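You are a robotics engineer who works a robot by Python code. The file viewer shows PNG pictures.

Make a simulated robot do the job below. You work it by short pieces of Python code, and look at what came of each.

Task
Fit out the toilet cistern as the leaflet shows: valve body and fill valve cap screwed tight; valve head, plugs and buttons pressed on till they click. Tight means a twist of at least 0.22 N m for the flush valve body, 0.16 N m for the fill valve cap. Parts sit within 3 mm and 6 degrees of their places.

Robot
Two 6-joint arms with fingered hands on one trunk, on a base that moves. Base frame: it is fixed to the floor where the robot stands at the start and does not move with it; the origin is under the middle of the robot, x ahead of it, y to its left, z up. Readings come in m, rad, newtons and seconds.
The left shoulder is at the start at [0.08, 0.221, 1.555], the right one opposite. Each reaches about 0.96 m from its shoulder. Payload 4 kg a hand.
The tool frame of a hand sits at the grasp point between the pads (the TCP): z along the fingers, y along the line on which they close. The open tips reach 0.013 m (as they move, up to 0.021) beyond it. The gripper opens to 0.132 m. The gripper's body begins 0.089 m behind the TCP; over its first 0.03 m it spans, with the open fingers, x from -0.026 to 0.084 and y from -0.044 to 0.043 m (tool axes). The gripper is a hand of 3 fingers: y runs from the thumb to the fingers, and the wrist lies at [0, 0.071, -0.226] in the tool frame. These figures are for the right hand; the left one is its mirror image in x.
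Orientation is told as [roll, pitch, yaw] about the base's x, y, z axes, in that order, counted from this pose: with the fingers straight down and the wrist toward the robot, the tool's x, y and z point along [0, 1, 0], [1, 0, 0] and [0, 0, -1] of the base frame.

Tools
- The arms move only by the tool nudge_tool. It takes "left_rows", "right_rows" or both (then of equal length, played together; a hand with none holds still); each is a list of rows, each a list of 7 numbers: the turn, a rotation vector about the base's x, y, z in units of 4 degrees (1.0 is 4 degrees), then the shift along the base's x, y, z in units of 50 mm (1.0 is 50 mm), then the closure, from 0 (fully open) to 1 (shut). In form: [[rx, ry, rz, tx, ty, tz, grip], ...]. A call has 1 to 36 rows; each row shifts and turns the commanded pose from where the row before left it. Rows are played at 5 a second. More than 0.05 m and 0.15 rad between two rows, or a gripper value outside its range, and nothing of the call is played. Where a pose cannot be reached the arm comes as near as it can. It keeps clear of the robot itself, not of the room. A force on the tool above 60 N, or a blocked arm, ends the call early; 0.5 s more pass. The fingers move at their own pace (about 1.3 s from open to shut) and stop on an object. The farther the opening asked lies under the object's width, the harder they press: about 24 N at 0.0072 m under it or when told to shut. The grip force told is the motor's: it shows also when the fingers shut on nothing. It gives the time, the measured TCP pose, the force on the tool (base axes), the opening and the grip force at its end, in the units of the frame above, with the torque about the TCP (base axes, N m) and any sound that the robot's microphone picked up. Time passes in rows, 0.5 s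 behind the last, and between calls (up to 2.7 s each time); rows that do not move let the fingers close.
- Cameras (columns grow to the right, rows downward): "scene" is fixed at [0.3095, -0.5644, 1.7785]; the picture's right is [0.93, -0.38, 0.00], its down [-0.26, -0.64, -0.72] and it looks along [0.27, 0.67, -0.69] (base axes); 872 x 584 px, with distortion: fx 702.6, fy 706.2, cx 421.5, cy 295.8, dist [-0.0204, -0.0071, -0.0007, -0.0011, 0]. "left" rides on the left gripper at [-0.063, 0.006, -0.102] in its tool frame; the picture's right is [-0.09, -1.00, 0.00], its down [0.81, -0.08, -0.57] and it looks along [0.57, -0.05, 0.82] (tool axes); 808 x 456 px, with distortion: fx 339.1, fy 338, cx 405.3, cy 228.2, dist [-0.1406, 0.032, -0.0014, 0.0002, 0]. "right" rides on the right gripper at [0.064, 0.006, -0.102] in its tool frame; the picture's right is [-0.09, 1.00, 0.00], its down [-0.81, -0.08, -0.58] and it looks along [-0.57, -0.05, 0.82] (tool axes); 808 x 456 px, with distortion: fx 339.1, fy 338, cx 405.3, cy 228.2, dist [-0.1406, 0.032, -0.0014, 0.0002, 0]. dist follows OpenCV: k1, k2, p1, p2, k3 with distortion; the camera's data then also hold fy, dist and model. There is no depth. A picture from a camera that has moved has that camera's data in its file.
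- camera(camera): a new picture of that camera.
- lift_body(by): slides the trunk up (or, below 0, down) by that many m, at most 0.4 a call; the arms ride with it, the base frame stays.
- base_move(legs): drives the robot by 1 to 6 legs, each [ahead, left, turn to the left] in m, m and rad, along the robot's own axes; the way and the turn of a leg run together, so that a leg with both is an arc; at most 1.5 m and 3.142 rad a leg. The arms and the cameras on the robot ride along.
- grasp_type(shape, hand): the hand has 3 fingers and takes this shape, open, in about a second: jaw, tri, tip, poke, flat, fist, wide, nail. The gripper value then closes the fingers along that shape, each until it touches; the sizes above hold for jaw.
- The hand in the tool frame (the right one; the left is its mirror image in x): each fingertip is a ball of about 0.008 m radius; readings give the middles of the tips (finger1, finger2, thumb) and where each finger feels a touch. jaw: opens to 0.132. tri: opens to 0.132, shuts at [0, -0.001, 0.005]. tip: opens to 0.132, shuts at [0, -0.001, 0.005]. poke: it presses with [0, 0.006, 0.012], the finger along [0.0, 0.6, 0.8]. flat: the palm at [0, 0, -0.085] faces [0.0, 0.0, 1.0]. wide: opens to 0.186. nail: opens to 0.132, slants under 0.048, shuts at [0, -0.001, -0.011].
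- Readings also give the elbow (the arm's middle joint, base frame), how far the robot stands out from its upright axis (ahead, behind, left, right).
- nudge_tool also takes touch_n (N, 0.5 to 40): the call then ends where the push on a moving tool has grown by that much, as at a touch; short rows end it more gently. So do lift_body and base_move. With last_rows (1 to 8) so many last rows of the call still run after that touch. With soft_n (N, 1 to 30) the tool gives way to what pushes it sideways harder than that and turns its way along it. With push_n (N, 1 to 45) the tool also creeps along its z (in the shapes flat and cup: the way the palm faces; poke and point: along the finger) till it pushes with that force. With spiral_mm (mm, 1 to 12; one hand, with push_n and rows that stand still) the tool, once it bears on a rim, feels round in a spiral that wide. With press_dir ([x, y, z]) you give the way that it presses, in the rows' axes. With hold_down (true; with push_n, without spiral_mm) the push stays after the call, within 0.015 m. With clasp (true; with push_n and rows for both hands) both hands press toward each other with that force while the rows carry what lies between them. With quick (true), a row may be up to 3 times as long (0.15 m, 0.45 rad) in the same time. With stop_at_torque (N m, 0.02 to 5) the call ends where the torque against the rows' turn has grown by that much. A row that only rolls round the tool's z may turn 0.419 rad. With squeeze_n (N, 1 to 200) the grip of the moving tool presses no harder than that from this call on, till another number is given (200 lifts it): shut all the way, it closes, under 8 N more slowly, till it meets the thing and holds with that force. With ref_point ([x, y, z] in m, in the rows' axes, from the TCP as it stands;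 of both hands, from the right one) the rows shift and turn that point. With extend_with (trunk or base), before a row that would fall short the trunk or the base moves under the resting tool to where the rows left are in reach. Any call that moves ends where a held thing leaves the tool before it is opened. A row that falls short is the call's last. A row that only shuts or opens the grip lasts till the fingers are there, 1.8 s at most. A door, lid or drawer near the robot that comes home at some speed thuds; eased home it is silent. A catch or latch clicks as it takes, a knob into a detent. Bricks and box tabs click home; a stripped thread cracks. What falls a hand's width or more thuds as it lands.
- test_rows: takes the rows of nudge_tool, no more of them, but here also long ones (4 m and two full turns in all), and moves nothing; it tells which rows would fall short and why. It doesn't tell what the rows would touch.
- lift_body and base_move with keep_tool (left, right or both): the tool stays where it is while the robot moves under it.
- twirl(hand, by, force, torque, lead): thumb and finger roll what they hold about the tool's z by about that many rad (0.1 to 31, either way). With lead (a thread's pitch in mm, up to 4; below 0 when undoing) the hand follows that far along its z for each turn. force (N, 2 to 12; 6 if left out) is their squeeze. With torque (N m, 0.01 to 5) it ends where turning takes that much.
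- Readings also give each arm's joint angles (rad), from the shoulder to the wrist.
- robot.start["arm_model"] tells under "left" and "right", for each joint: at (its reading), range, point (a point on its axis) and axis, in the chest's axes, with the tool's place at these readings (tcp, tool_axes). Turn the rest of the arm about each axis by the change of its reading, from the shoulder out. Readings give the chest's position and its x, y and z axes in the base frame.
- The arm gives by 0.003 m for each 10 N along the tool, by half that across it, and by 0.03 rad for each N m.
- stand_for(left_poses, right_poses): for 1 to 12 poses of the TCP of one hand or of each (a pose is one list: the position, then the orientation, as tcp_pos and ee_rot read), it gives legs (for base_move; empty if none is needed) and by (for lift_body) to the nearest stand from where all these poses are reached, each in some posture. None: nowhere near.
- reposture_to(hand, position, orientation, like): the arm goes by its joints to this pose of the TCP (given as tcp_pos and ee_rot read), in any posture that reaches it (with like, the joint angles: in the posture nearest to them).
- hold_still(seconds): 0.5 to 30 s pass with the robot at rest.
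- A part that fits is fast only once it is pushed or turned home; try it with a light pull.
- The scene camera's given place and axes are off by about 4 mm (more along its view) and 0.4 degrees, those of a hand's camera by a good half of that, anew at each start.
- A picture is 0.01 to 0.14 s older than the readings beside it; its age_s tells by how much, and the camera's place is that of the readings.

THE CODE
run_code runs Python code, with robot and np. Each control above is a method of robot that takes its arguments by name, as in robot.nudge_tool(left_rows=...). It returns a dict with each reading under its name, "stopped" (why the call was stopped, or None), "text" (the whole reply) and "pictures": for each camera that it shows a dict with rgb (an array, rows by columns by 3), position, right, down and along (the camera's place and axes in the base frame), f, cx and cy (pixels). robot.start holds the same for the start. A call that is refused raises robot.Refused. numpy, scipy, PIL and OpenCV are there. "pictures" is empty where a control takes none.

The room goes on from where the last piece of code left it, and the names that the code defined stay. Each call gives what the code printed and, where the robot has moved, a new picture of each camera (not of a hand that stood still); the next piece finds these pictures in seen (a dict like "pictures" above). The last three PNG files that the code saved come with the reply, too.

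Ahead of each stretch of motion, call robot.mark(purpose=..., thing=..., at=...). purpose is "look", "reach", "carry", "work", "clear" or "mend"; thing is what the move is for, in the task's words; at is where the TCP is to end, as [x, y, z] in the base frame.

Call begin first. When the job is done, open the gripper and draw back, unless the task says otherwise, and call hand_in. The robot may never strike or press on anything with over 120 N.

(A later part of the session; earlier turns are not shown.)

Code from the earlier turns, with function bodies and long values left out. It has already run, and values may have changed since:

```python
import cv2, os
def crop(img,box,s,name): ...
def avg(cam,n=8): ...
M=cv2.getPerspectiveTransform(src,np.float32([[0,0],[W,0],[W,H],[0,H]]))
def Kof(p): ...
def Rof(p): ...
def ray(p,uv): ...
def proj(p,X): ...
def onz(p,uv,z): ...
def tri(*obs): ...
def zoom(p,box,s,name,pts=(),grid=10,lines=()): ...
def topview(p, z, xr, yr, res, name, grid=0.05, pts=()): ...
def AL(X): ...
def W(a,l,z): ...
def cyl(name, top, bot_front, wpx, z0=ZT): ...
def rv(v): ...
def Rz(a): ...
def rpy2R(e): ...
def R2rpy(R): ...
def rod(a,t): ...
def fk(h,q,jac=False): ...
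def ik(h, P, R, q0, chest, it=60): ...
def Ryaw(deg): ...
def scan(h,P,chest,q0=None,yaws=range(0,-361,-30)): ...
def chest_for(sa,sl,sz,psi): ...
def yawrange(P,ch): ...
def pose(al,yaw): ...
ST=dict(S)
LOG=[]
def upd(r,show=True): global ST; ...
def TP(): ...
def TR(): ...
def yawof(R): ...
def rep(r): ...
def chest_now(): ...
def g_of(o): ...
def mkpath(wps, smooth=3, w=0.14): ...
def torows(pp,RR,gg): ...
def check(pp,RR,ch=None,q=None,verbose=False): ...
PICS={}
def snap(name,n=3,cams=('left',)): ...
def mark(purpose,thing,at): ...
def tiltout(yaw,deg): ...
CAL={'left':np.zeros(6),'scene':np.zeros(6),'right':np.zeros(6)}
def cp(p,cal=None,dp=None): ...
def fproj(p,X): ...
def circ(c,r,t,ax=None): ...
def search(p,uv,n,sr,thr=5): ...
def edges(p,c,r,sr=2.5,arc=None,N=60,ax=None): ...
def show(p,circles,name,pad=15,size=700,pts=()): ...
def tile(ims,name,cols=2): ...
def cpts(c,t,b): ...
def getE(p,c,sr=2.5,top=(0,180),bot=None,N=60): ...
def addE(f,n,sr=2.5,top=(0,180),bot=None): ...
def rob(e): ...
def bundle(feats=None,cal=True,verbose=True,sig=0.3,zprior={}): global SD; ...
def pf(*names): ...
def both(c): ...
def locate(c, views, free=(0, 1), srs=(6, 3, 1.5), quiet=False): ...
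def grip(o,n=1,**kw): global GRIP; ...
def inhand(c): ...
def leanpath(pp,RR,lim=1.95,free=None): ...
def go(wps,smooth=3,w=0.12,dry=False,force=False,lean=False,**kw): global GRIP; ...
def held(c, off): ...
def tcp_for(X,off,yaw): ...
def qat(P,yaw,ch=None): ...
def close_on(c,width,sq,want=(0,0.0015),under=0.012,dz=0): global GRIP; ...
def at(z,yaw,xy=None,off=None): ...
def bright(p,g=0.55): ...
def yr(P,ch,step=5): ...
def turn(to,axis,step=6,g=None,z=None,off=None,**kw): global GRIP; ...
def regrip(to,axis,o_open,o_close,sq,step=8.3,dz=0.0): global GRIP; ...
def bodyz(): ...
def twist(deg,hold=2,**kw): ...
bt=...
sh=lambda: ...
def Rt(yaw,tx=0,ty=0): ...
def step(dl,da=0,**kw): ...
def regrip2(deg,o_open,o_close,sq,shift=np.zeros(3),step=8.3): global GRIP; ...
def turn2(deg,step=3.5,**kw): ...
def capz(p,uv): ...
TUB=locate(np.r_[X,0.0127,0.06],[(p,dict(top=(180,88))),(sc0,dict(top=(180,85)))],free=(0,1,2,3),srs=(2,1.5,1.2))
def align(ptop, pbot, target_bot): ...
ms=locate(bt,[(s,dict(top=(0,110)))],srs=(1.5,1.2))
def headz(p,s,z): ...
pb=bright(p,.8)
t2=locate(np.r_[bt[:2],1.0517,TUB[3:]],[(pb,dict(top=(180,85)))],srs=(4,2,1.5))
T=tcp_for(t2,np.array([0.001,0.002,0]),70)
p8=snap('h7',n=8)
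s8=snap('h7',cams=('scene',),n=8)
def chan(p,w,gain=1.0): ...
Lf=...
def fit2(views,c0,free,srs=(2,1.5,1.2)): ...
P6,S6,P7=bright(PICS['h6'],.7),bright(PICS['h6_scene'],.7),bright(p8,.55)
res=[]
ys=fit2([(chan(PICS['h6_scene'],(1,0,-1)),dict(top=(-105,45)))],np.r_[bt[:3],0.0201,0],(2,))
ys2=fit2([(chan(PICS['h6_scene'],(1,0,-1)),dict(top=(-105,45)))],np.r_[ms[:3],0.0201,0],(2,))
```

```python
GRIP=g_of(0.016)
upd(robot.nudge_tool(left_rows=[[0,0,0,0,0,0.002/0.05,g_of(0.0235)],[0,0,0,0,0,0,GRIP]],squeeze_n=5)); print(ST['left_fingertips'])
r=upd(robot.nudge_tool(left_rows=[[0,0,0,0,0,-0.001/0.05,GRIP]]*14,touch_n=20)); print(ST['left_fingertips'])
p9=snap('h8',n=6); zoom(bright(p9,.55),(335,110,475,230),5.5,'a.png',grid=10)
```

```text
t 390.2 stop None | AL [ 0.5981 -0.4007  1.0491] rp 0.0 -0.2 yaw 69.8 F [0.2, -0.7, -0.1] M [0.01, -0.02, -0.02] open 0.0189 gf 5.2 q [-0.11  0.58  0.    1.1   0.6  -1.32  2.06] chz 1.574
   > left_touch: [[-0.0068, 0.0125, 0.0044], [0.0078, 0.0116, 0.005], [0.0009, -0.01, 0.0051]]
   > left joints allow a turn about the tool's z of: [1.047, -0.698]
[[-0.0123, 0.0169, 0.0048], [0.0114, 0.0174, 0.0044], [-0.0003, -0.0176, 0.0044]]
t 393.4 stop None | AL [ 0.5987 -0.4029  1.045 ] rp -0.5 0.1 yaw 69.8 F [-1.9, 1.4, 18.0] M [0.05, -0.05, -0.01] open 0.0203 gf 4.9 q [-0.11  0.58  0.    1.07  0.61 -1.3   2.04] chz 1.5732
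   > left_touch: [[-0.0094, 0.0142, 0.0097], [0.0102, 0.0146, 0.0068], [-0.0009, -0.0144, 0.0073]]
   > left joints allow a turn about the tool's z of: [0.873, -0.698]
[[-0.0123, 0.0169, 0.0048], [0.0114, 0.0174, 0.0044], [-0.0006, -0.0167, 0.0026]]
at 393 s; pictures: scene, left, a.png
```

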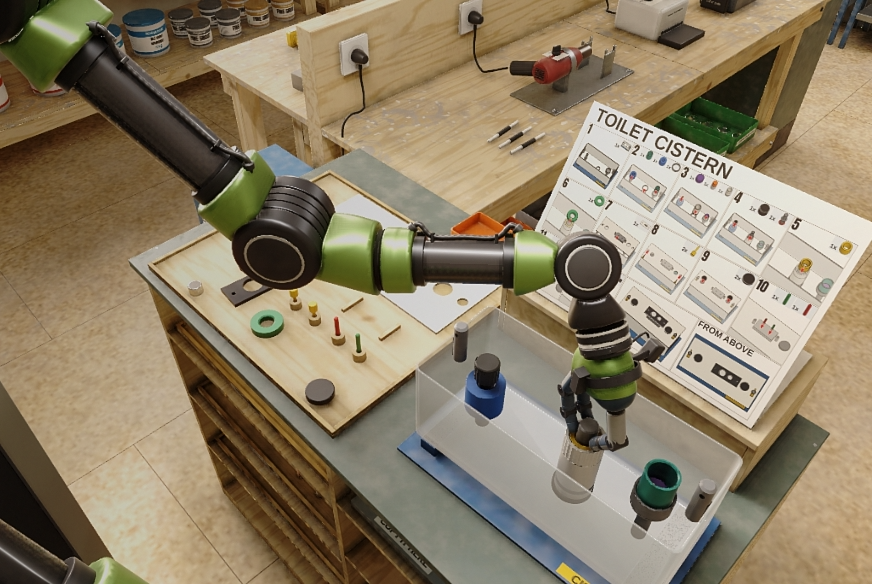

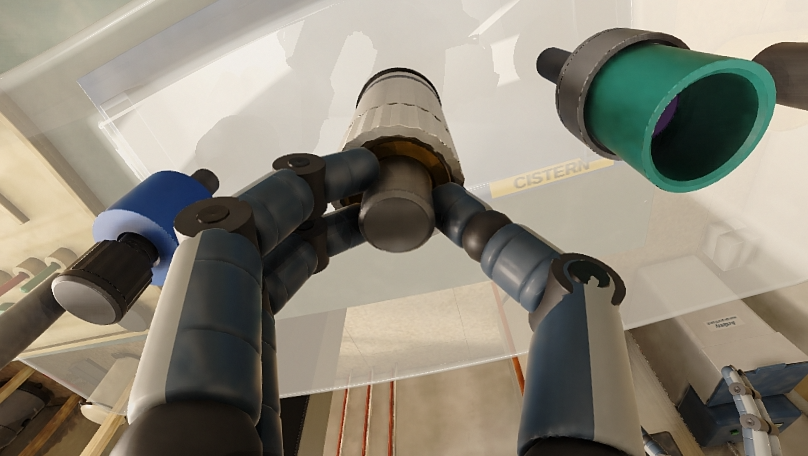

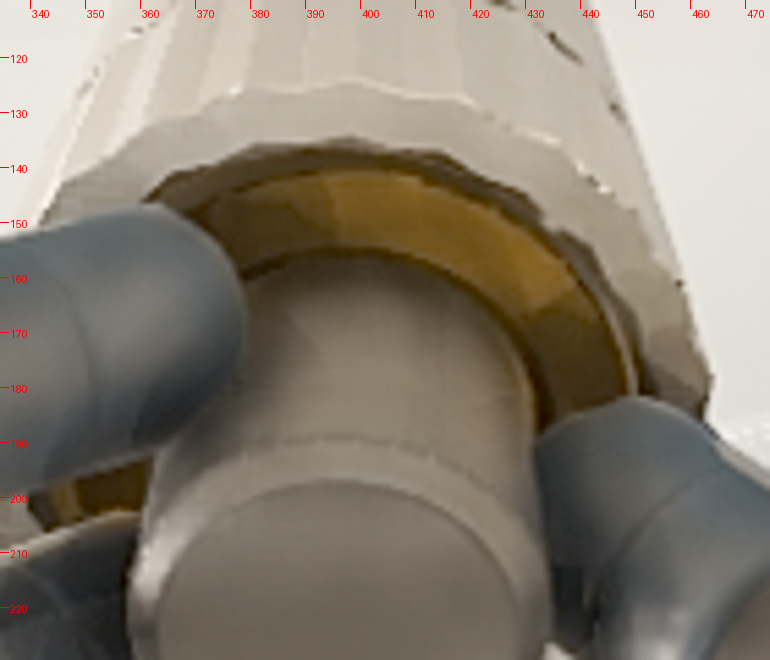

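```python
print(LOG[-1]['text']); print(LOG[-1].keys())
q=bright(p9,.55)
m=fit2([(q,dict(top=(-20,50)))],np.r_[onz(cp(q),(397.5,187.5),1.0304),0.0224,0],(0,1))
y=fit2([(q,dict(top=(-20,50)))],np.r_[m[:3],0.020,0],(0,1)); print((AL(y[:3])-AL(m[:3]))*1e3)
s9=snap('h8',cams=('scene',),n=8)
tile([zoom(bright(x,.7),(558,412,612,458),12,None,grid=5) for x in (s8,s9)],'a.png')
```

```text
time: 393.4
left_tcp_pos: [0.705, -0.1542, 1.045]
left_ee_rot: [-0.008, 0.002, 1.595]
left_force: [-1.9, 1.4, 18.0]
left_moment: [0.05, -0.05, -0.01]
left_opening: 0.0203
left_grip_force: 4.9
left_shape: tri
left_fingertips: [[-0.0123, 0.0169, 0.0048], [0.0114, 0.0174, 0.0044], [-0.0006, -0.0167, 0.0026]]
left_touch: [[-0.0094, 0.0142, 0.0097], [0.0102, 0.0146, 0.0068], [-0.0009, -0.0144, 0.0073]]
left_joint angles: [-0.106, 0.585, 0.0, 1.066, 0.609, -1.295, 2.042]
left_elbow: [0.4005, 0.0864, 1.2827]
right_tcp_pos: [0.3958, -0.5576, 0.9644]
right_ee_rot: [-0.001, 0.0, -0.405]
right_force: [0.2, -0.7, 0.1]
right_moment: [-0.03, 0.01, -0.03]
right_opening: 0.1319
right_grip_force: 0.0
right_shape: jaw
right_fingertips: [[0.0118, 0.074, 0.0051], [-0.0119, 0.0746, 0.0055], [0.0008, -0.0744, 0.0034]]
right_joint angles: [0.309, 0.653, 0.0, 0.71, -0.22, -2.026, -0.337]
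right_elbow: [0.2096, -0.3701, 1.299]
left joints allow a turn about the tool's z of: [0.873, -0.698]
trunk travel left (down, up): [-0.826, 0.014]
robot x, y, heading: [0.0323, 0.0348, -0.406]
stands out: [0.773, 0.29, 0.298, 0.449]
chest position: [0.0322, 0.0306, 1.5732]
chest axes: [[0.9189, -0.3945, -0.0009], [0.3945, 0.9189, 0.001], [0.0004, -0.0013, 1.0]]
dict_keys(['stopped', 'text', 'time', 'left_tcp_pos', 'left_ee_rot', 'left_force', 'left_moment', 'left_opening', 'left_grip_force', 'left_shape', 'left_fingertips', 'left_touch', 'left_joint angles', 'left_elbow', 'right_tcp_pos', 'right_ee_rot', 'right_force', 'right_moment', 'right_opening', 'right_grip_force', 'right_shape', 'right_fingertips', 'right_joint angles', 'right_elbow', "left joints allow a turn about the tool's z of", 'trunk travel left (down, up)', 'robot x, y, heading', 'stands out', 'chest position', 'chest axes'])
[-0.3088 -0.1564  0.    ]
at 393 s; pictures: a.png
```

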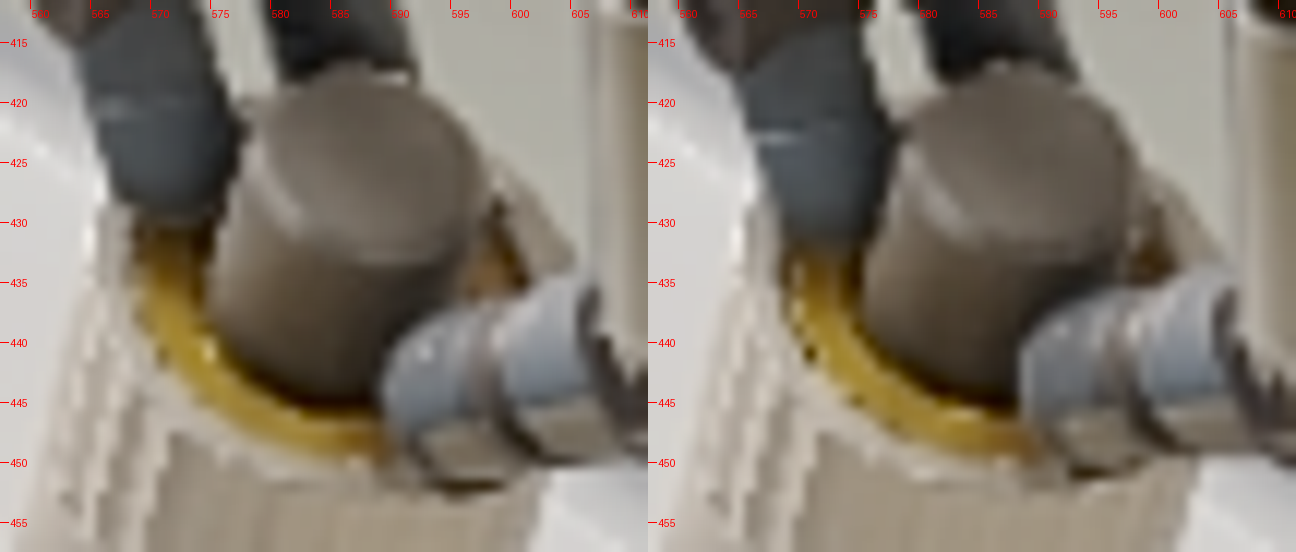

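```python
print(AL(TP()), yawof(TR()) if callable(yawof) else None, GRIP)
print(ST.get('text','')[:3000] if isinstance(ST,dict) else ST)
```

```text
[ 0.5987 -0.4029  1.045 ] 69.78676832336629 0.8787878787878788
time: 393.4
left_tcp_pos: [0.705, -0.1542, 1.045]
left_ee_rot: [-0.008, 0.002, 1.595]
left_force: [-1.9, 1.4, 18.0]
left_moment: [0.05, -0.05, -0.01]
left_opening: 0.0203
left_grip_force: 4.9
left_shape: tri
left_fingertips: [[-0.0123, 0.0169, 0.0048], [0.0114, 0.0174, 0.0044], [-0.0006, -0.0167, 0.0026]]
left_touch: [[-0.0094, 0.0142, 0.0097], [0.0102, 0.0146, 0.0068], [-0.0009, -0.0144, 0.0073]]
left_joint angles: [-0.106, 0.585, 0.0, 1.066, 0.609, -1.295, 2.042]
left_elbow: [0.4005, 0.0864, 1.2827]
right_tcp_pos: [0.3958, -0.5576, 0.9644]
right_ee_rot: [-0.001, 0.0, -0.405]
right_force: [0.2, -0.7, 0.1]
right_moment: [-0.03, 0.01, -0.03]
right_opening: 0.1319
right_grip_force: 0.0
right_shape: jaw
right_fingertips: [[0.0118, 0.074, 0.0051], [-0.0119, 0.0746, 0.0055], [0.0008, -0.0744, 0.0034]]
right_joint angles: [0.309, 0.653, 0.0, 0.71, -0.22, -2.026, -0.337]
right_elbow: [0.2096, -0.3701, 1.299]
left joints allow a turn about the tool's z of: [0.873, -0.698]
trunk travel left (down, up): [-0.826, 0.014]
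robot x, y, heading: [0.0323, 0.0348, -0.406]
stands out: [0.773, 0.29, 0.298, 0.449]
chest position: [0.0322, 0.0306, 1.5732]
chest axes: [[0.9189, -0.3945, -0.0009], [0.3945, 0.9189, 0.001], [0.0004, -0.0013, 1.0]]
at 393 s; pictures: none, as the robot has not moved
```

```python
for l in LOG[-8:]:
    print(l['time'], AL(np.array(l['left_tcp_pos'])), l['left_force'], l['left_opening'], l.get('stopped'), [k for k in l if 'sound' in k or 'heard' in k])
print(list(LOG[-1].keys()))
p=snap('v1',3,cams=('left','scene'))
from PIL import Image
Image.fromarray(np.clip(PICS['v1']['rgb'],0,255).astype(np.uint8)).save('/tmp/v1.png')
Image.fromarray(np.clip(PICS['v1_scene']['rgb'],0,255).astype(np.uint8)).save('/tmp/v1s.png')
```

```text
378.9 [ 0.5997 -0.401   1.1038] [0.0, 1.4, 0.6] 0.0333 None []
383.5 [ 0.6026 -0.4002  1.0467] [-0.1, -0.2, 1.4] 0.033 stopped in row 21 (left hand): the force on the tool changed by as much as was asked; the commanded pose now lies on the row's line, as far along as the tool got []
384.9 [ 0.6006 -0.4016  1.0475] [0.1, 0.5, -0.1] 0.0466 None []
385.9 [ 0.6012 -0.3991  1.068 ] [-0.2, 0.3, -0.2] 0.0471 None []
386.8 [ 0.5984 -0.4026  1.0693] [0.9, 0.2, -0.4] 0.0253 None []
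388.9 [ 0.5971 -0.403   1.0477] [-0.8, -0.1, 1.0] 0.0241 stopped in row 8 (left hand): the force on the tool changed by as much as was asked; the commanded pose now lies on the row's line, as far along as the tool got []
390.2 [ 0.5981 -0.4007  1.0491] [0.2, -0.7, -0.1] 0.0189 None []
393.4 [ 0.5987 -0.4029  1.045 ] [-1.9, 1.4, 18.0] 0.0203 None []
['stopped', 'text', 'time', 'left_tcp_pos', 'left_ee_rot', 'left_force', 'left_moment', 'left_opening', 'left_grip_force', 'left_shape', 'left_fingertips', 'left_touch', 'left_joint angles', 'left_elbow', 'right_tcp_pos', 'right_ee_rot', 'right_force', 'right_moment', 'right_opening', 'right_grip_force', 'right_shape', 'right_fingertips', 'right_joint angles', 'right_elbow', "left joints allow a turn about the tool's z of", 'trunk travel left (down, up)', 'robot x, y, heading', 'stands out', 'chest position', 'chest axes']
at 393 s; pictures: v1.png, v1s.png
```

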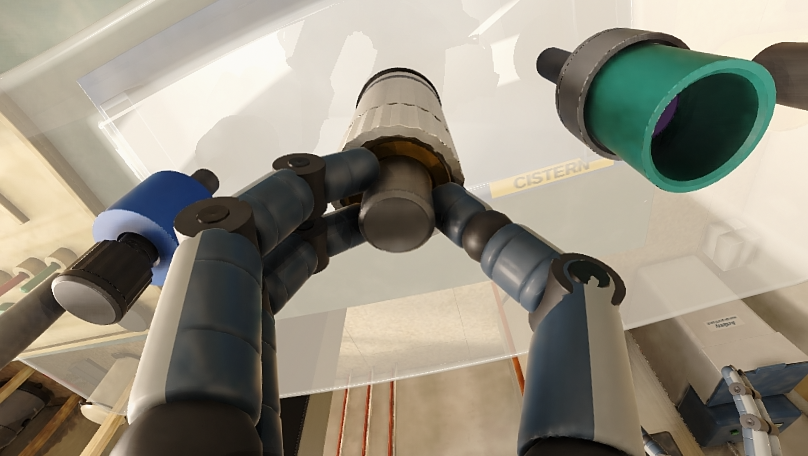

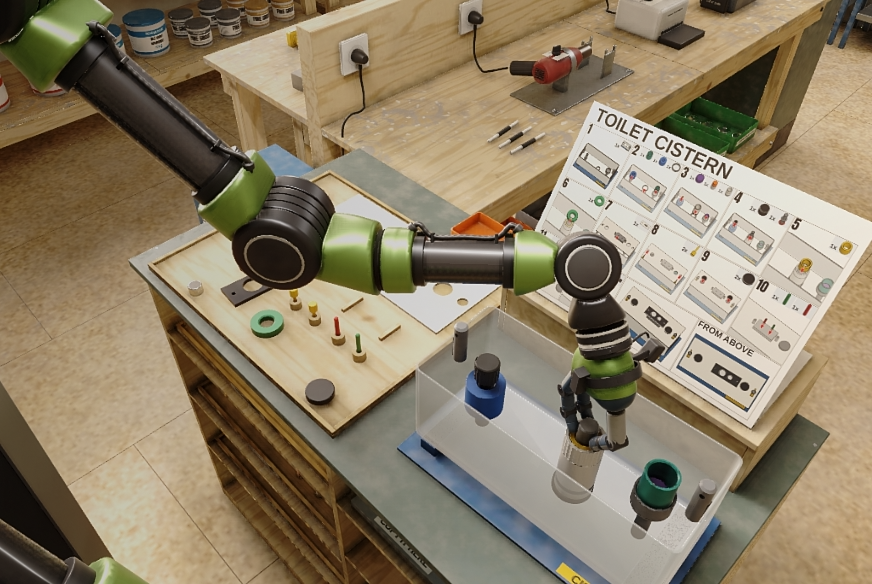

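```python
print(type(Lf), getattr(Lf,'shape',getattr(Lf,'size',None)))
L=Image.fromarray(Lf) if isinstance(Lf,np.ndarray) else Lf
L.save('/tmp/Lf.png')
zoom(bright(PICS['v1'],1.0) if False else PICS['v1'],(320,50,480,270),4,'/tmp/z1.png')
print([k for k in PICS])
```

```text
<class 'numpy.ndarray'> (1400, 1800, 3)
['start', 'a1', 'a2', 'a2_scene', 'sc0', 'a3', 'a4', 'a4_scene', 'a5', 'g0', 'g1', 'g2', 'g3', 'g4', 'g5', 'f1', 'f2', 'f3', 'f4', 'f4_scene', 'f5', 'f6', 'c1', 'c2', 'c3', 'c4', 'c5', 'c5_scene', 'c6', 'c7', 't1', 't2', 't3', 't4', 't4_scene', 't5', 't5_scene', 't6', 'p1', 'p2', 'p3', 'p4', 'p4_scene', 'p5', 'p5_scene', 'p6', 'p6_scene', 'b1', 'b2', 'b3', 'b3_scene', 'b4', 'b4_scene', 'b5', 'b5_scene', 'tmp_scene', 'b6', 'b6_scene', 'k1', 'k2', 'k3', 'k4', 'k4_scene', 'k5', 'k5_scene', 'k6', 'k7', 'k7_scene', 'k8', 'k8_scene', 'k9', 'k9_scene', 'k10', 'u1', 'u2', 'u3', 'u4', 'u4_scene', 'u5', 'u5_scene', 'u6', 'u7', 'u7_scene', 'h1', 'h2', 'h3', 'h4', 'h4_scene', 'h5', 'h5_scene', 'h6', 'h6_scene', 'h7', 'h7_scene', 'h8', 'h8_scene', 'v1', 'v1_scene']
at 393 s; pictures: Lf.png, z1.png
```

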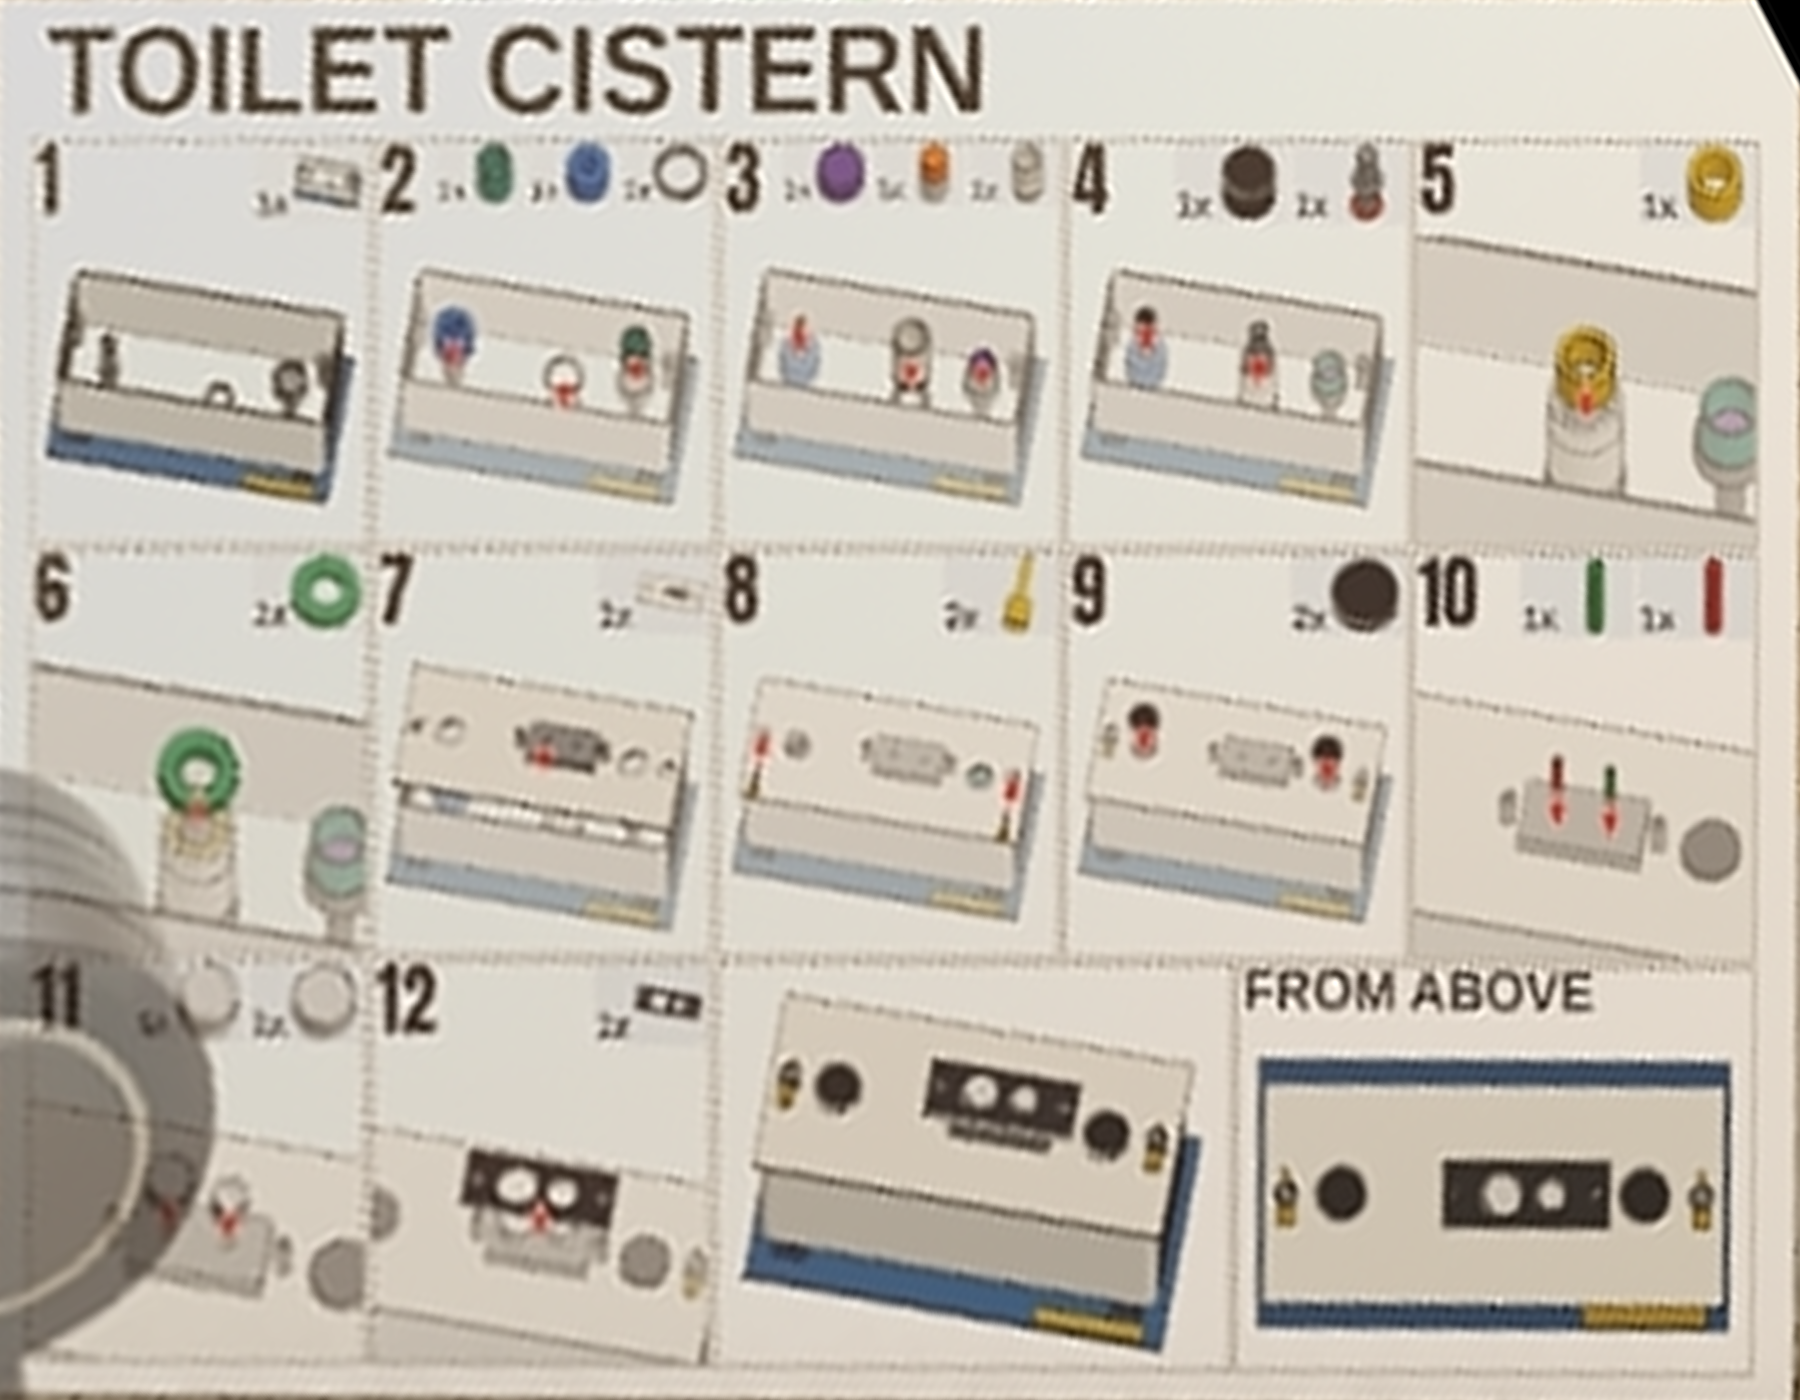

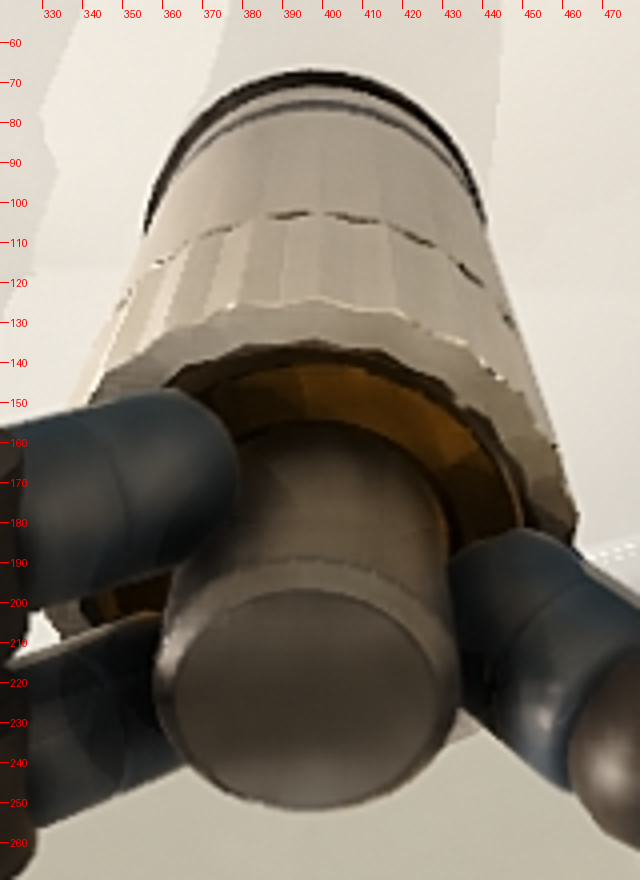

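```python
mark('work','valve head',TP()-[0,0,0.002])
r=robot.nudge_tool(left_rows=[[0,0,0,0,0,-0.02,GRIP]]*8,touch_n=18); upd(r)
print(r['text'])
snap('v2',3,cams=('left','scene'))
tile([zoom(PICS['v1'],(320,50,480,270),4,None),zoom(PICS['v2'],(320,50,480,270),4,None)],'/tmp/z1.png')
```

```text
t 395.3 stop None | AL [ 0.5992 -0.4046  1.0441] rp -0.6 0.1 yaw 69.7 F [-3.5, 3.2, 31.2] M [0.15, 0.02, 0.02] open 0.0217 gf 5.0 q [-0.11  0.59  0.    1.05  0.61 -1.28  2.04] chz 1.5737
   > left_touch: [[-0.0079, 0.0156, 0.0106], [0.012, 0.0156, 0.0103], [-0.0007, -0.0149, 0.008]]
   > left joints allow a turn about the tool's z of: [0.873, -0.698]
time: 395.3
left_tcp_pos: [0.7061, -0.1556, 1.0441]
left_ee_rot: [-0.011, 0.001, 1.594]
left_force: [-3.5, 3.2, 31.2]
left_moment: [0.15, 0.02, 0.02]
left_opening: 0.0217
left_grip_force: 5.0
left_shape: tri
left_fingertips: [[-0.0124, 0.0182, 0.0038], [0.012, 0.0179, 0.0043], [0.0006, -0.0162, 0.0035]]
left_touch: [[-0.0079, 0.0156, 0.0106], [0.012, 0.0156, 0.0103], [-0.0007, -0.0149, 0.008]]
left_joint angles: [-0.108, 0.59, 0.0, 1.052, 0.609, -1.285, 2.037]
left_elbow: [0.4008, 0.0846, 1.2812]
right_tcp_pos: [0.3949, -0.5581, 0.9644]
right_ee_rot: [-0.001, 0.0, -0.405]
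right_force: [-0.5, 0.1, 0.2]
right_moment: [0.03, -0.01, 0.0]
right_opening: 0.1319
right_grip_force: 0.2
right_shape: jaw
right_fingertips: [[0.0118, 0.074, 0.0051], [-0.0119, 0.0746, 0.0055], [0.0008, -0.0744, 0.0034]]
right_joint angles: [0.309, 0.656, 0.0, 0.702, -0.22, -2.023, -0.337]
right_elbow: [0.2141, -0.3722, 1.2978]
left joints allow a turn about the tool's z of: [0.873, -0.698]
trunk travel left (down, up): [-0.826, 0.014]
robot x, y, heading: [0.0323, 0.0348, -0.406]
stands out: [0.773, 0.29, 0.298, 0.449]
chest position: [0.0316, 0.0313, 1.5737]
chest axes: [[0.9189, -0.3945, 0.0008], [0.3945, 0.9189, 0.0011], [-0.0012, -0.0007, 1.0]]
at 395 s; pictures: scene, z1.png
```

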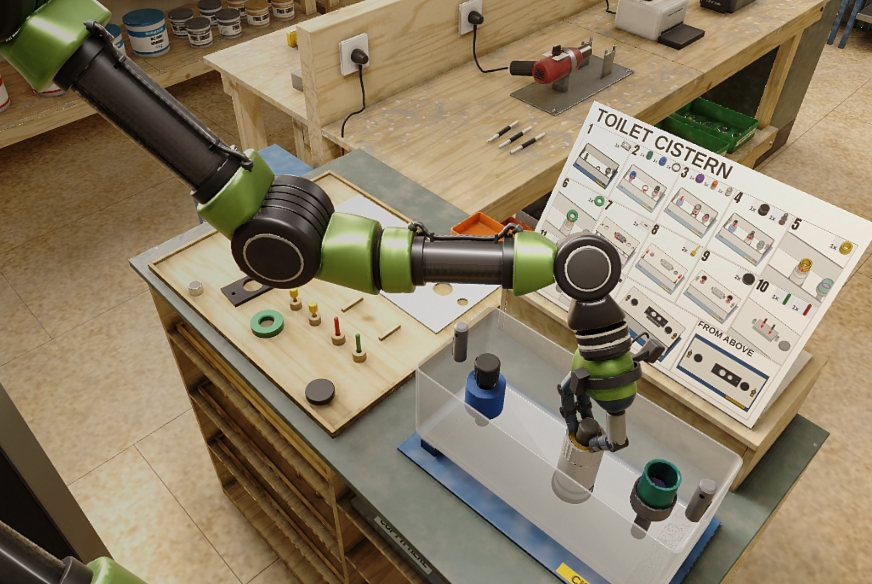

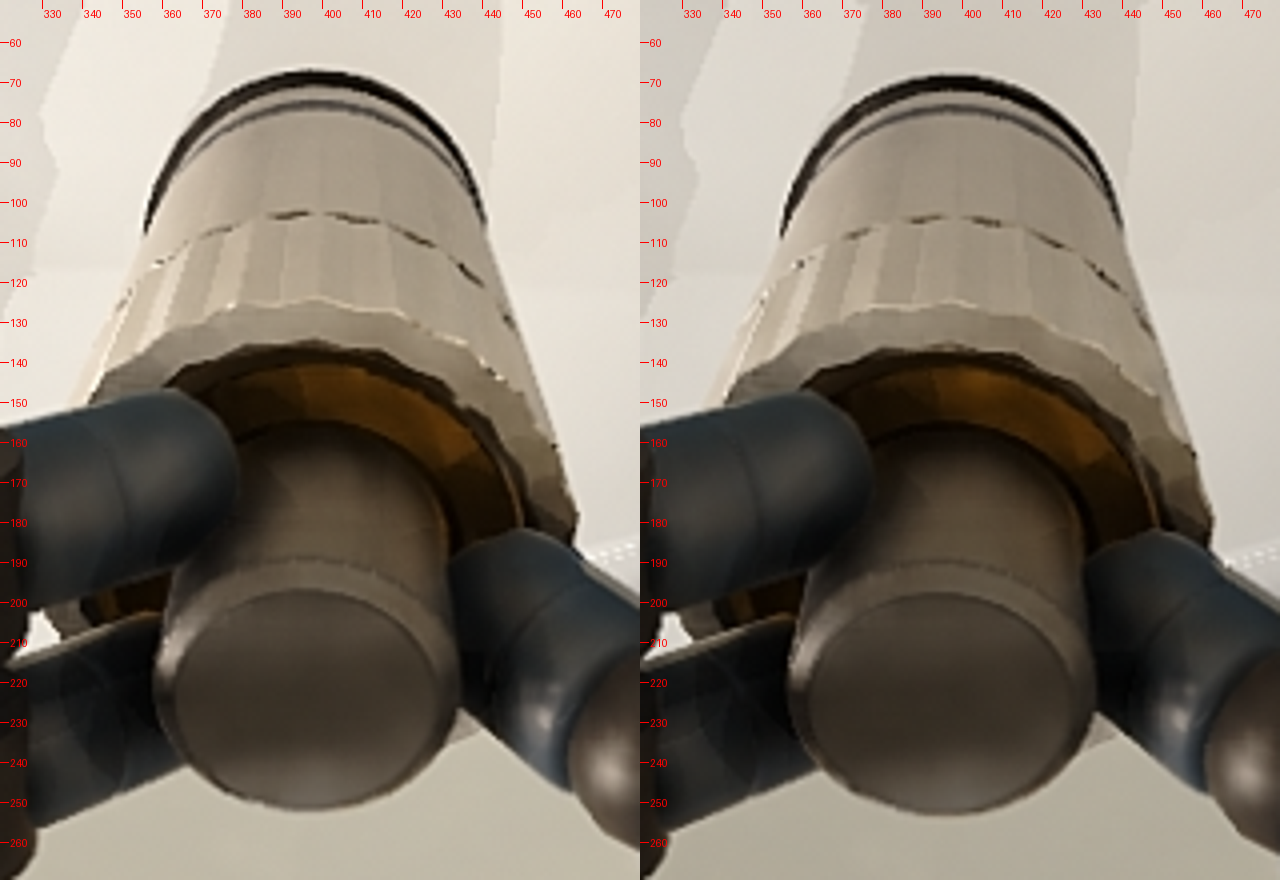

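```python
ims=[Image.fromarray(PICS[k]['rgb']) for k in ('h1','h2','h3','h4','h5','h6')]
tile(ims,'/tmp/a.png',2)
ims=[Image.fromarray(PICS[k]['rgb']) for k in ('u1','u2','u3','u4','u5','u7')]
tile(ims,'/tmp/b.png',2)
for k in ('h1','h2','h3','h4','h5','h6','h7','h8','u1','u2','u3','u4','u5','u6','u7'): print(k,AL(PICS[k]['tcp']))
```

```text
h1 [0.6193 0.0465 0.9746]
h2 [0.6208 0.0431 0.9279]
h3 [0.624  0.046  0.9259]
h4 [ 0.5997 -0.401   1.1038]
h5 [ 0.6026 -0.4002  1.0467]
h6 [ 0.6012 -0.3991  1.068 ]
h7 [ 0.5971 -0.403   1.0477]
h8 [ 0.5987 -0.4029  1.045 ]
u1 [0.7842 0.4343 1.068 ]
u2 [0.7864 0.4362 1.0104]
u3 [0.7877 0.4346 1.0117]
u4 [ 0.6015 -0.4005  1.18  ]
u5 [ 0.6009 -0.4021  1.1611]
u6 [ 0.6002 -0.4027  1.051 ]
u7 [ 0.601  -0.4034  1.1163]
at 395 s; pictures: a.png, b.png
```

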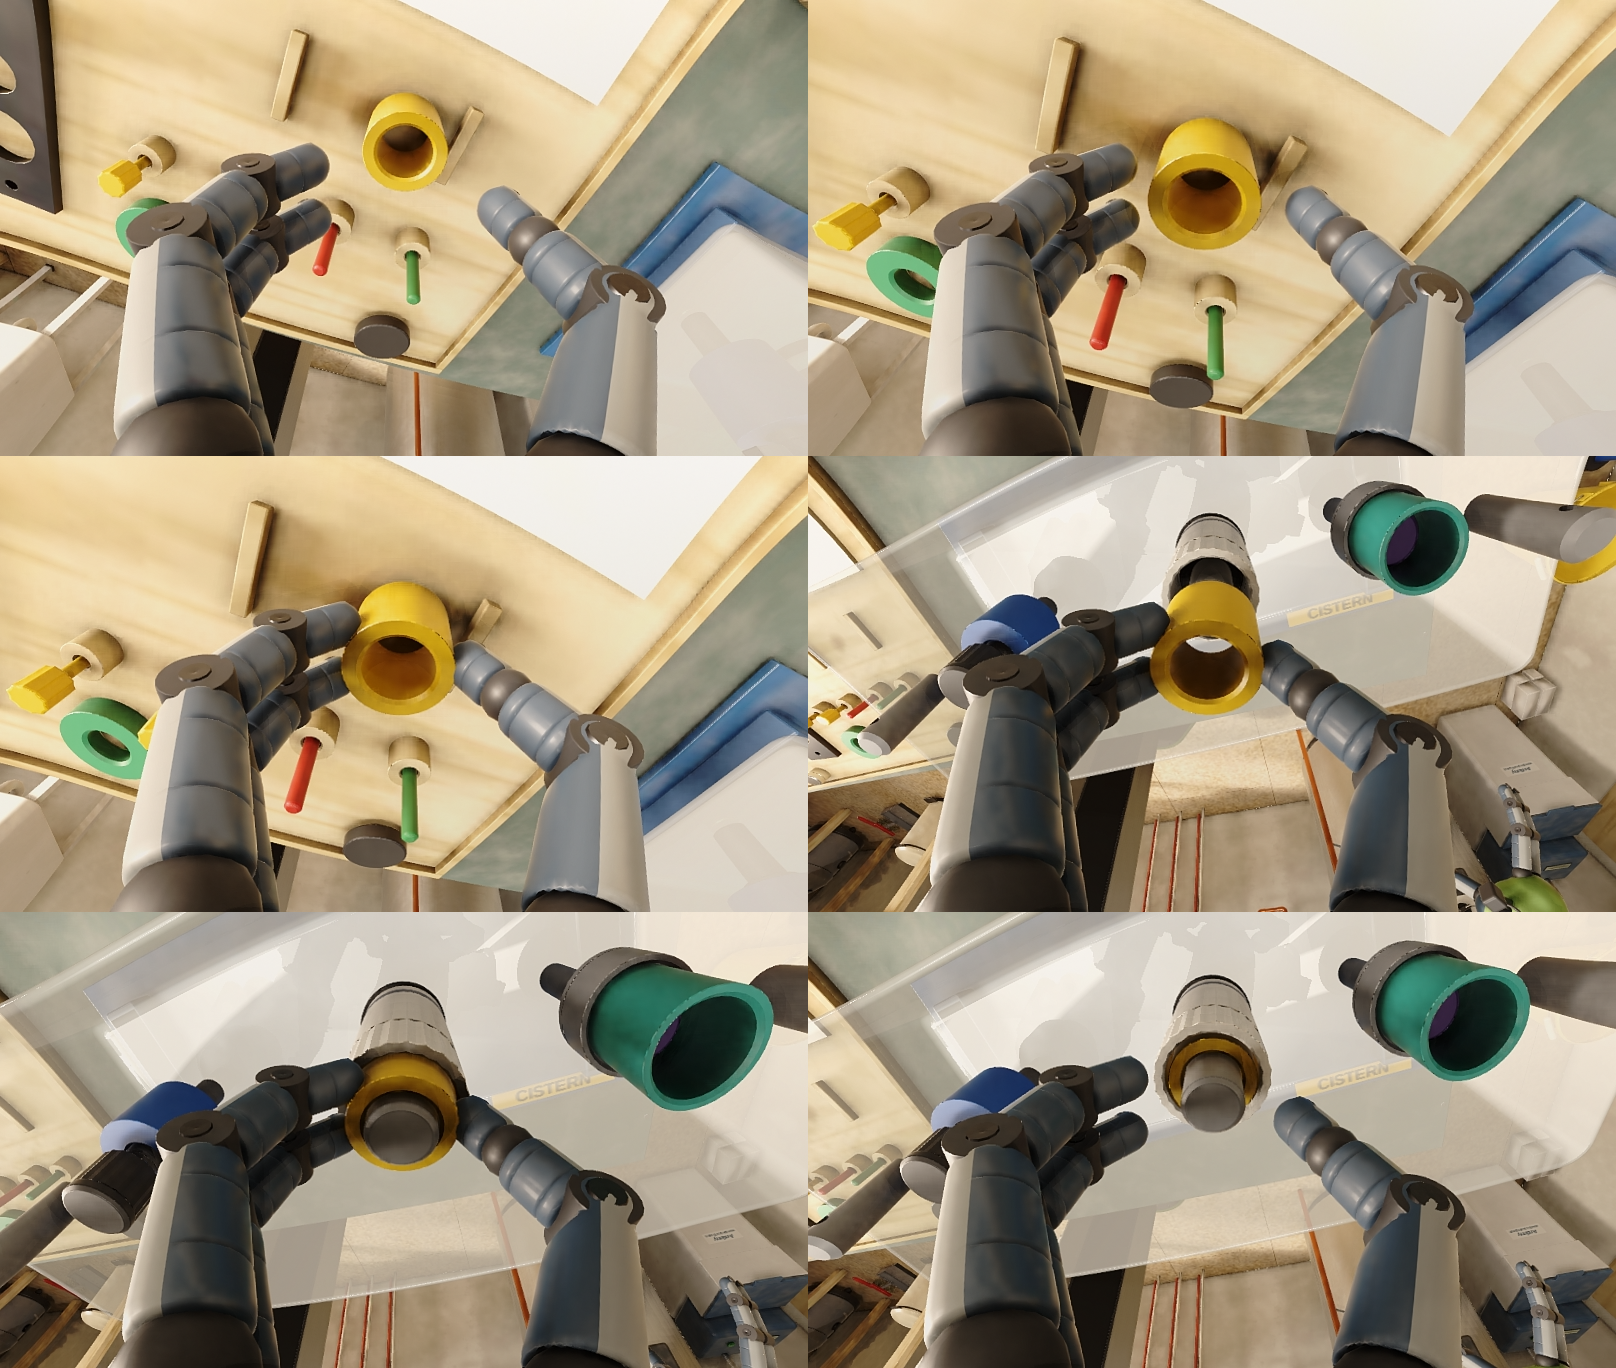

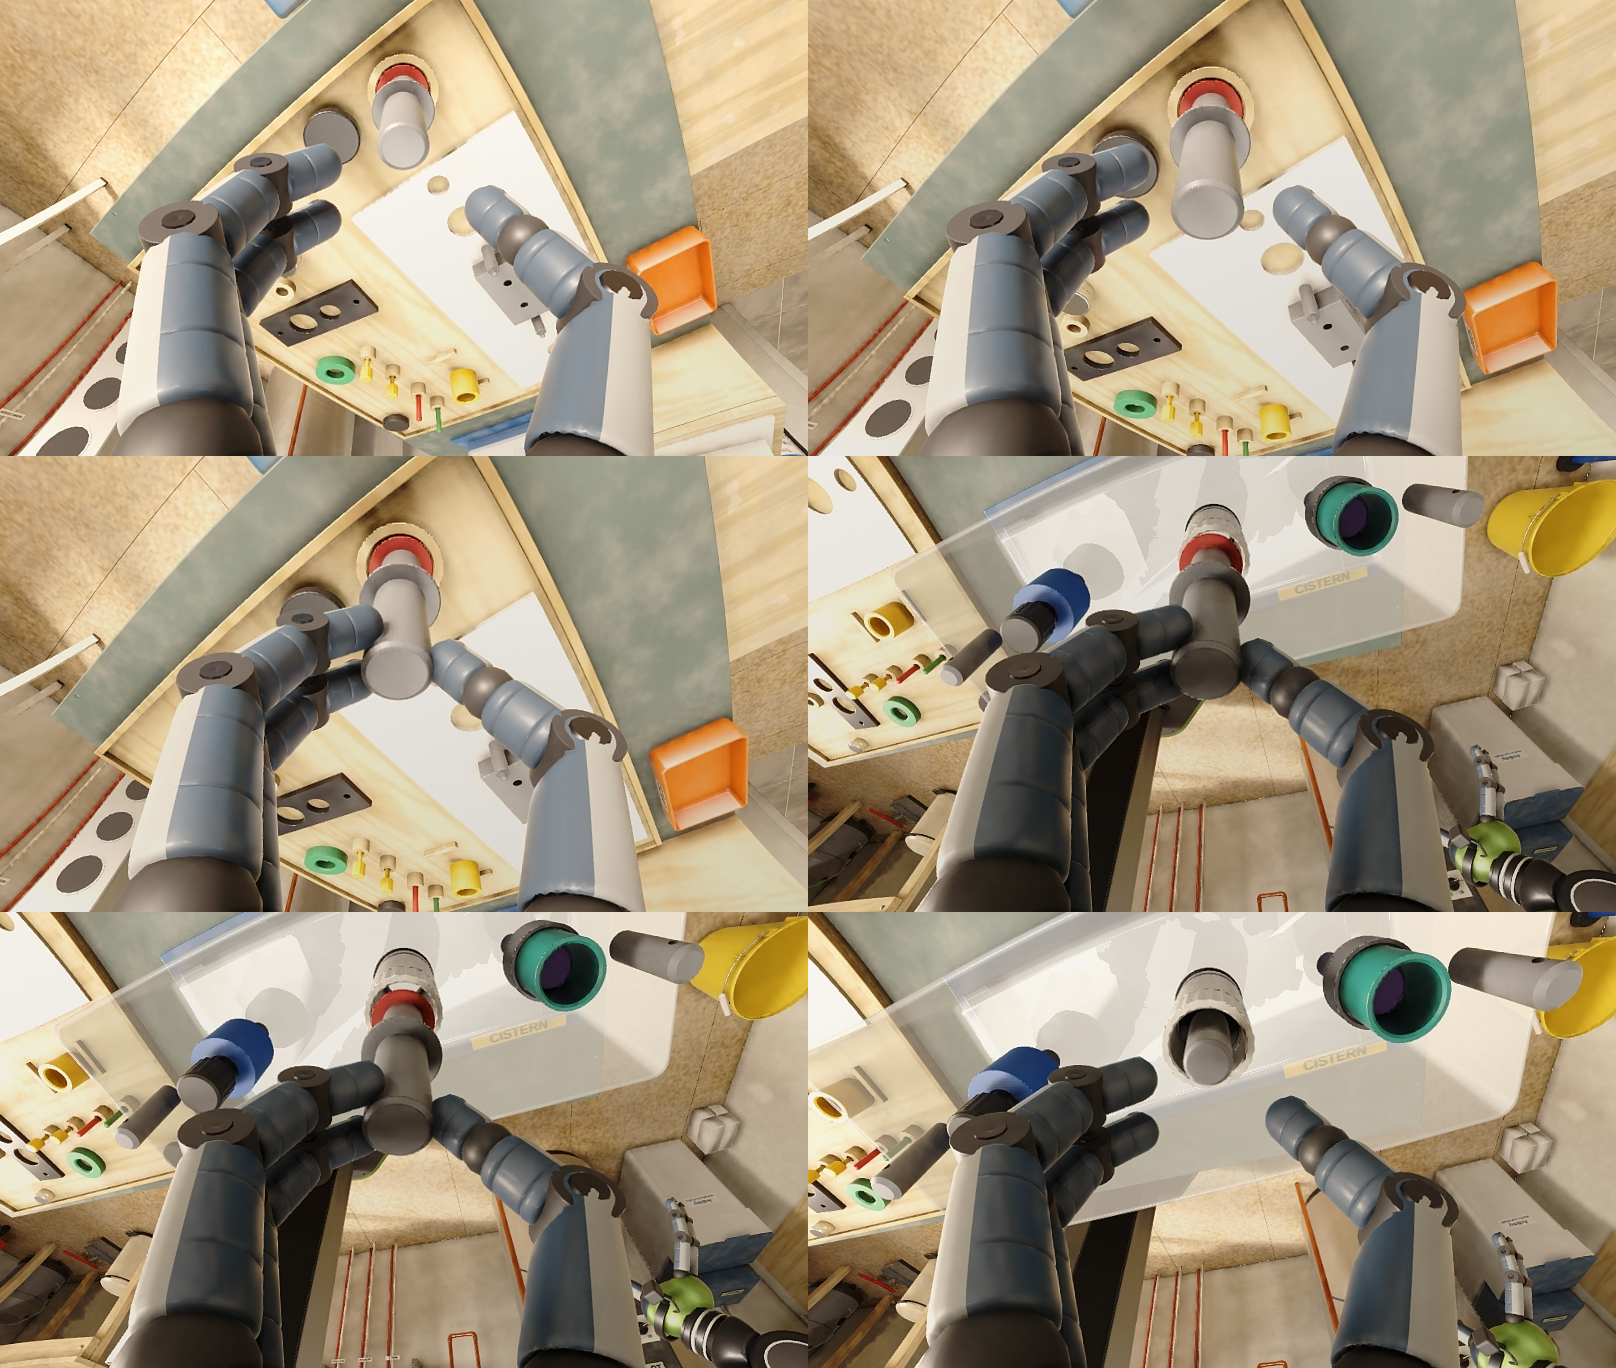

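```python
tile([zoom(PICS['u3'],(340,55,470,255),5,None),zoom(PICS['u5'],(340,25,470,255),5,None)],'/tmp/z1.png')
```

```text
at 395 s; pictures: z1.png
```

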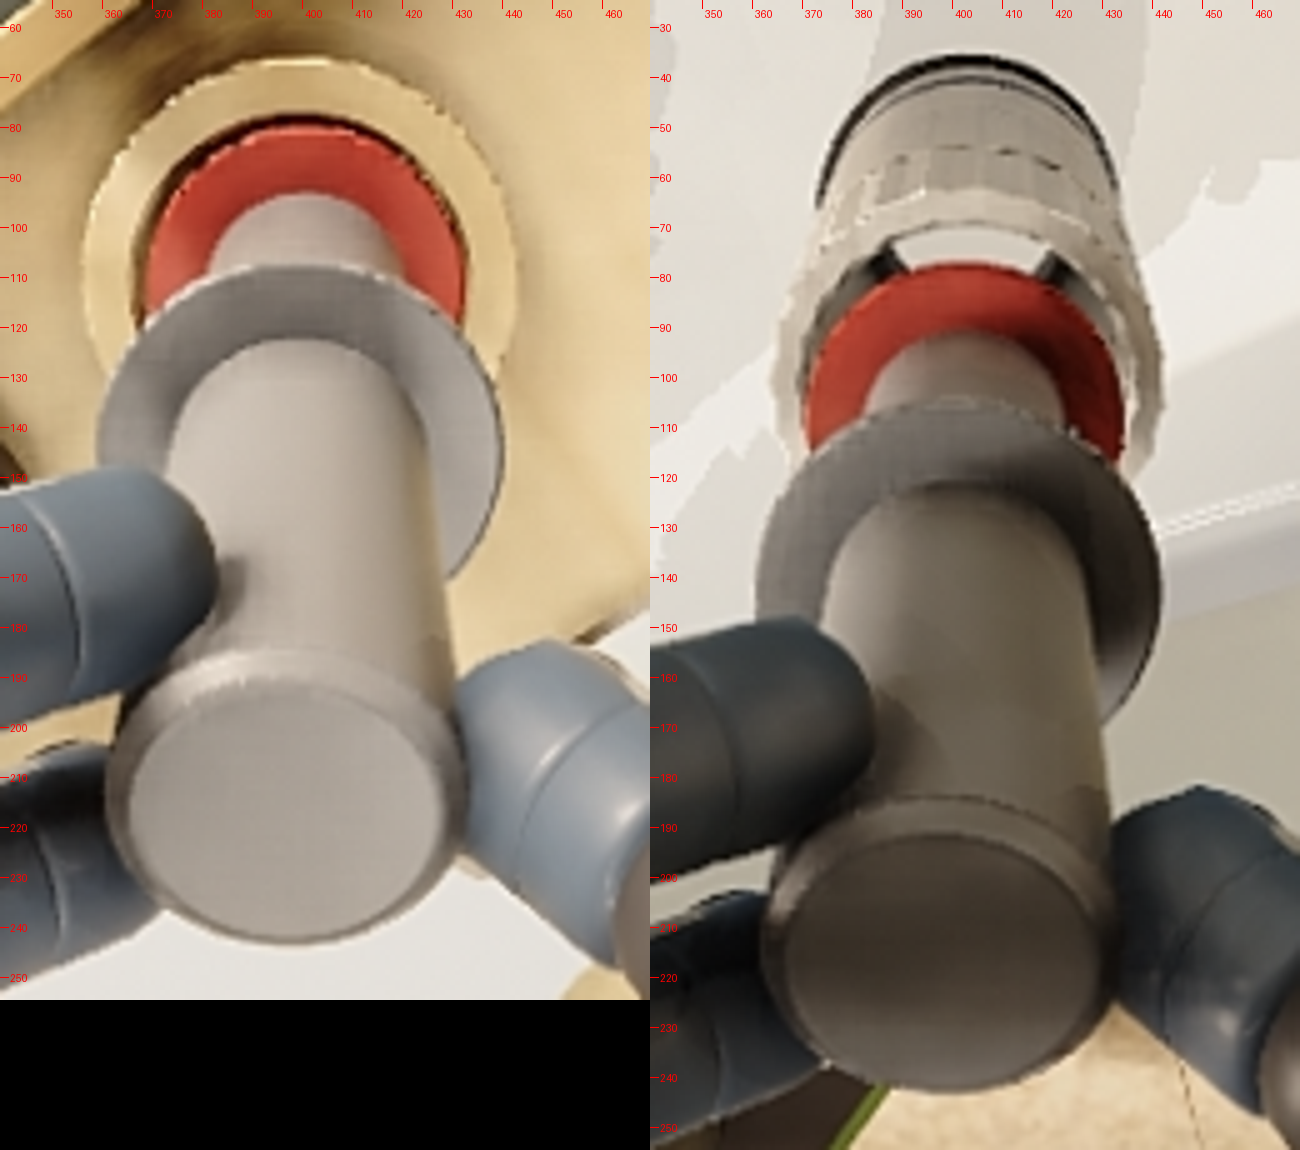

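```python
print(CAL)
X0=W(0.7877,0.4346,1.012)
p2,p1=PICS['u2'],PICS['u1']
tile([zoom(PICS['u2'],(340,55,470,255),5,None),zoom(PICS['u1'],(350,45,460,180),7,None)],'/tmp/z1.png')
```

```text
{'left': array([ 0.0008,  0.0031, -0.0041,  0.0012,  0.0011,  0.0001]), 'scene': array([-0.0043, -0.0006, -0.0017, -0.0015, -0.0015, -0.0031]), 'right': array([0., 0., 0., 0., 0., 0.])}
at 395 s; pictures: z1.png
```

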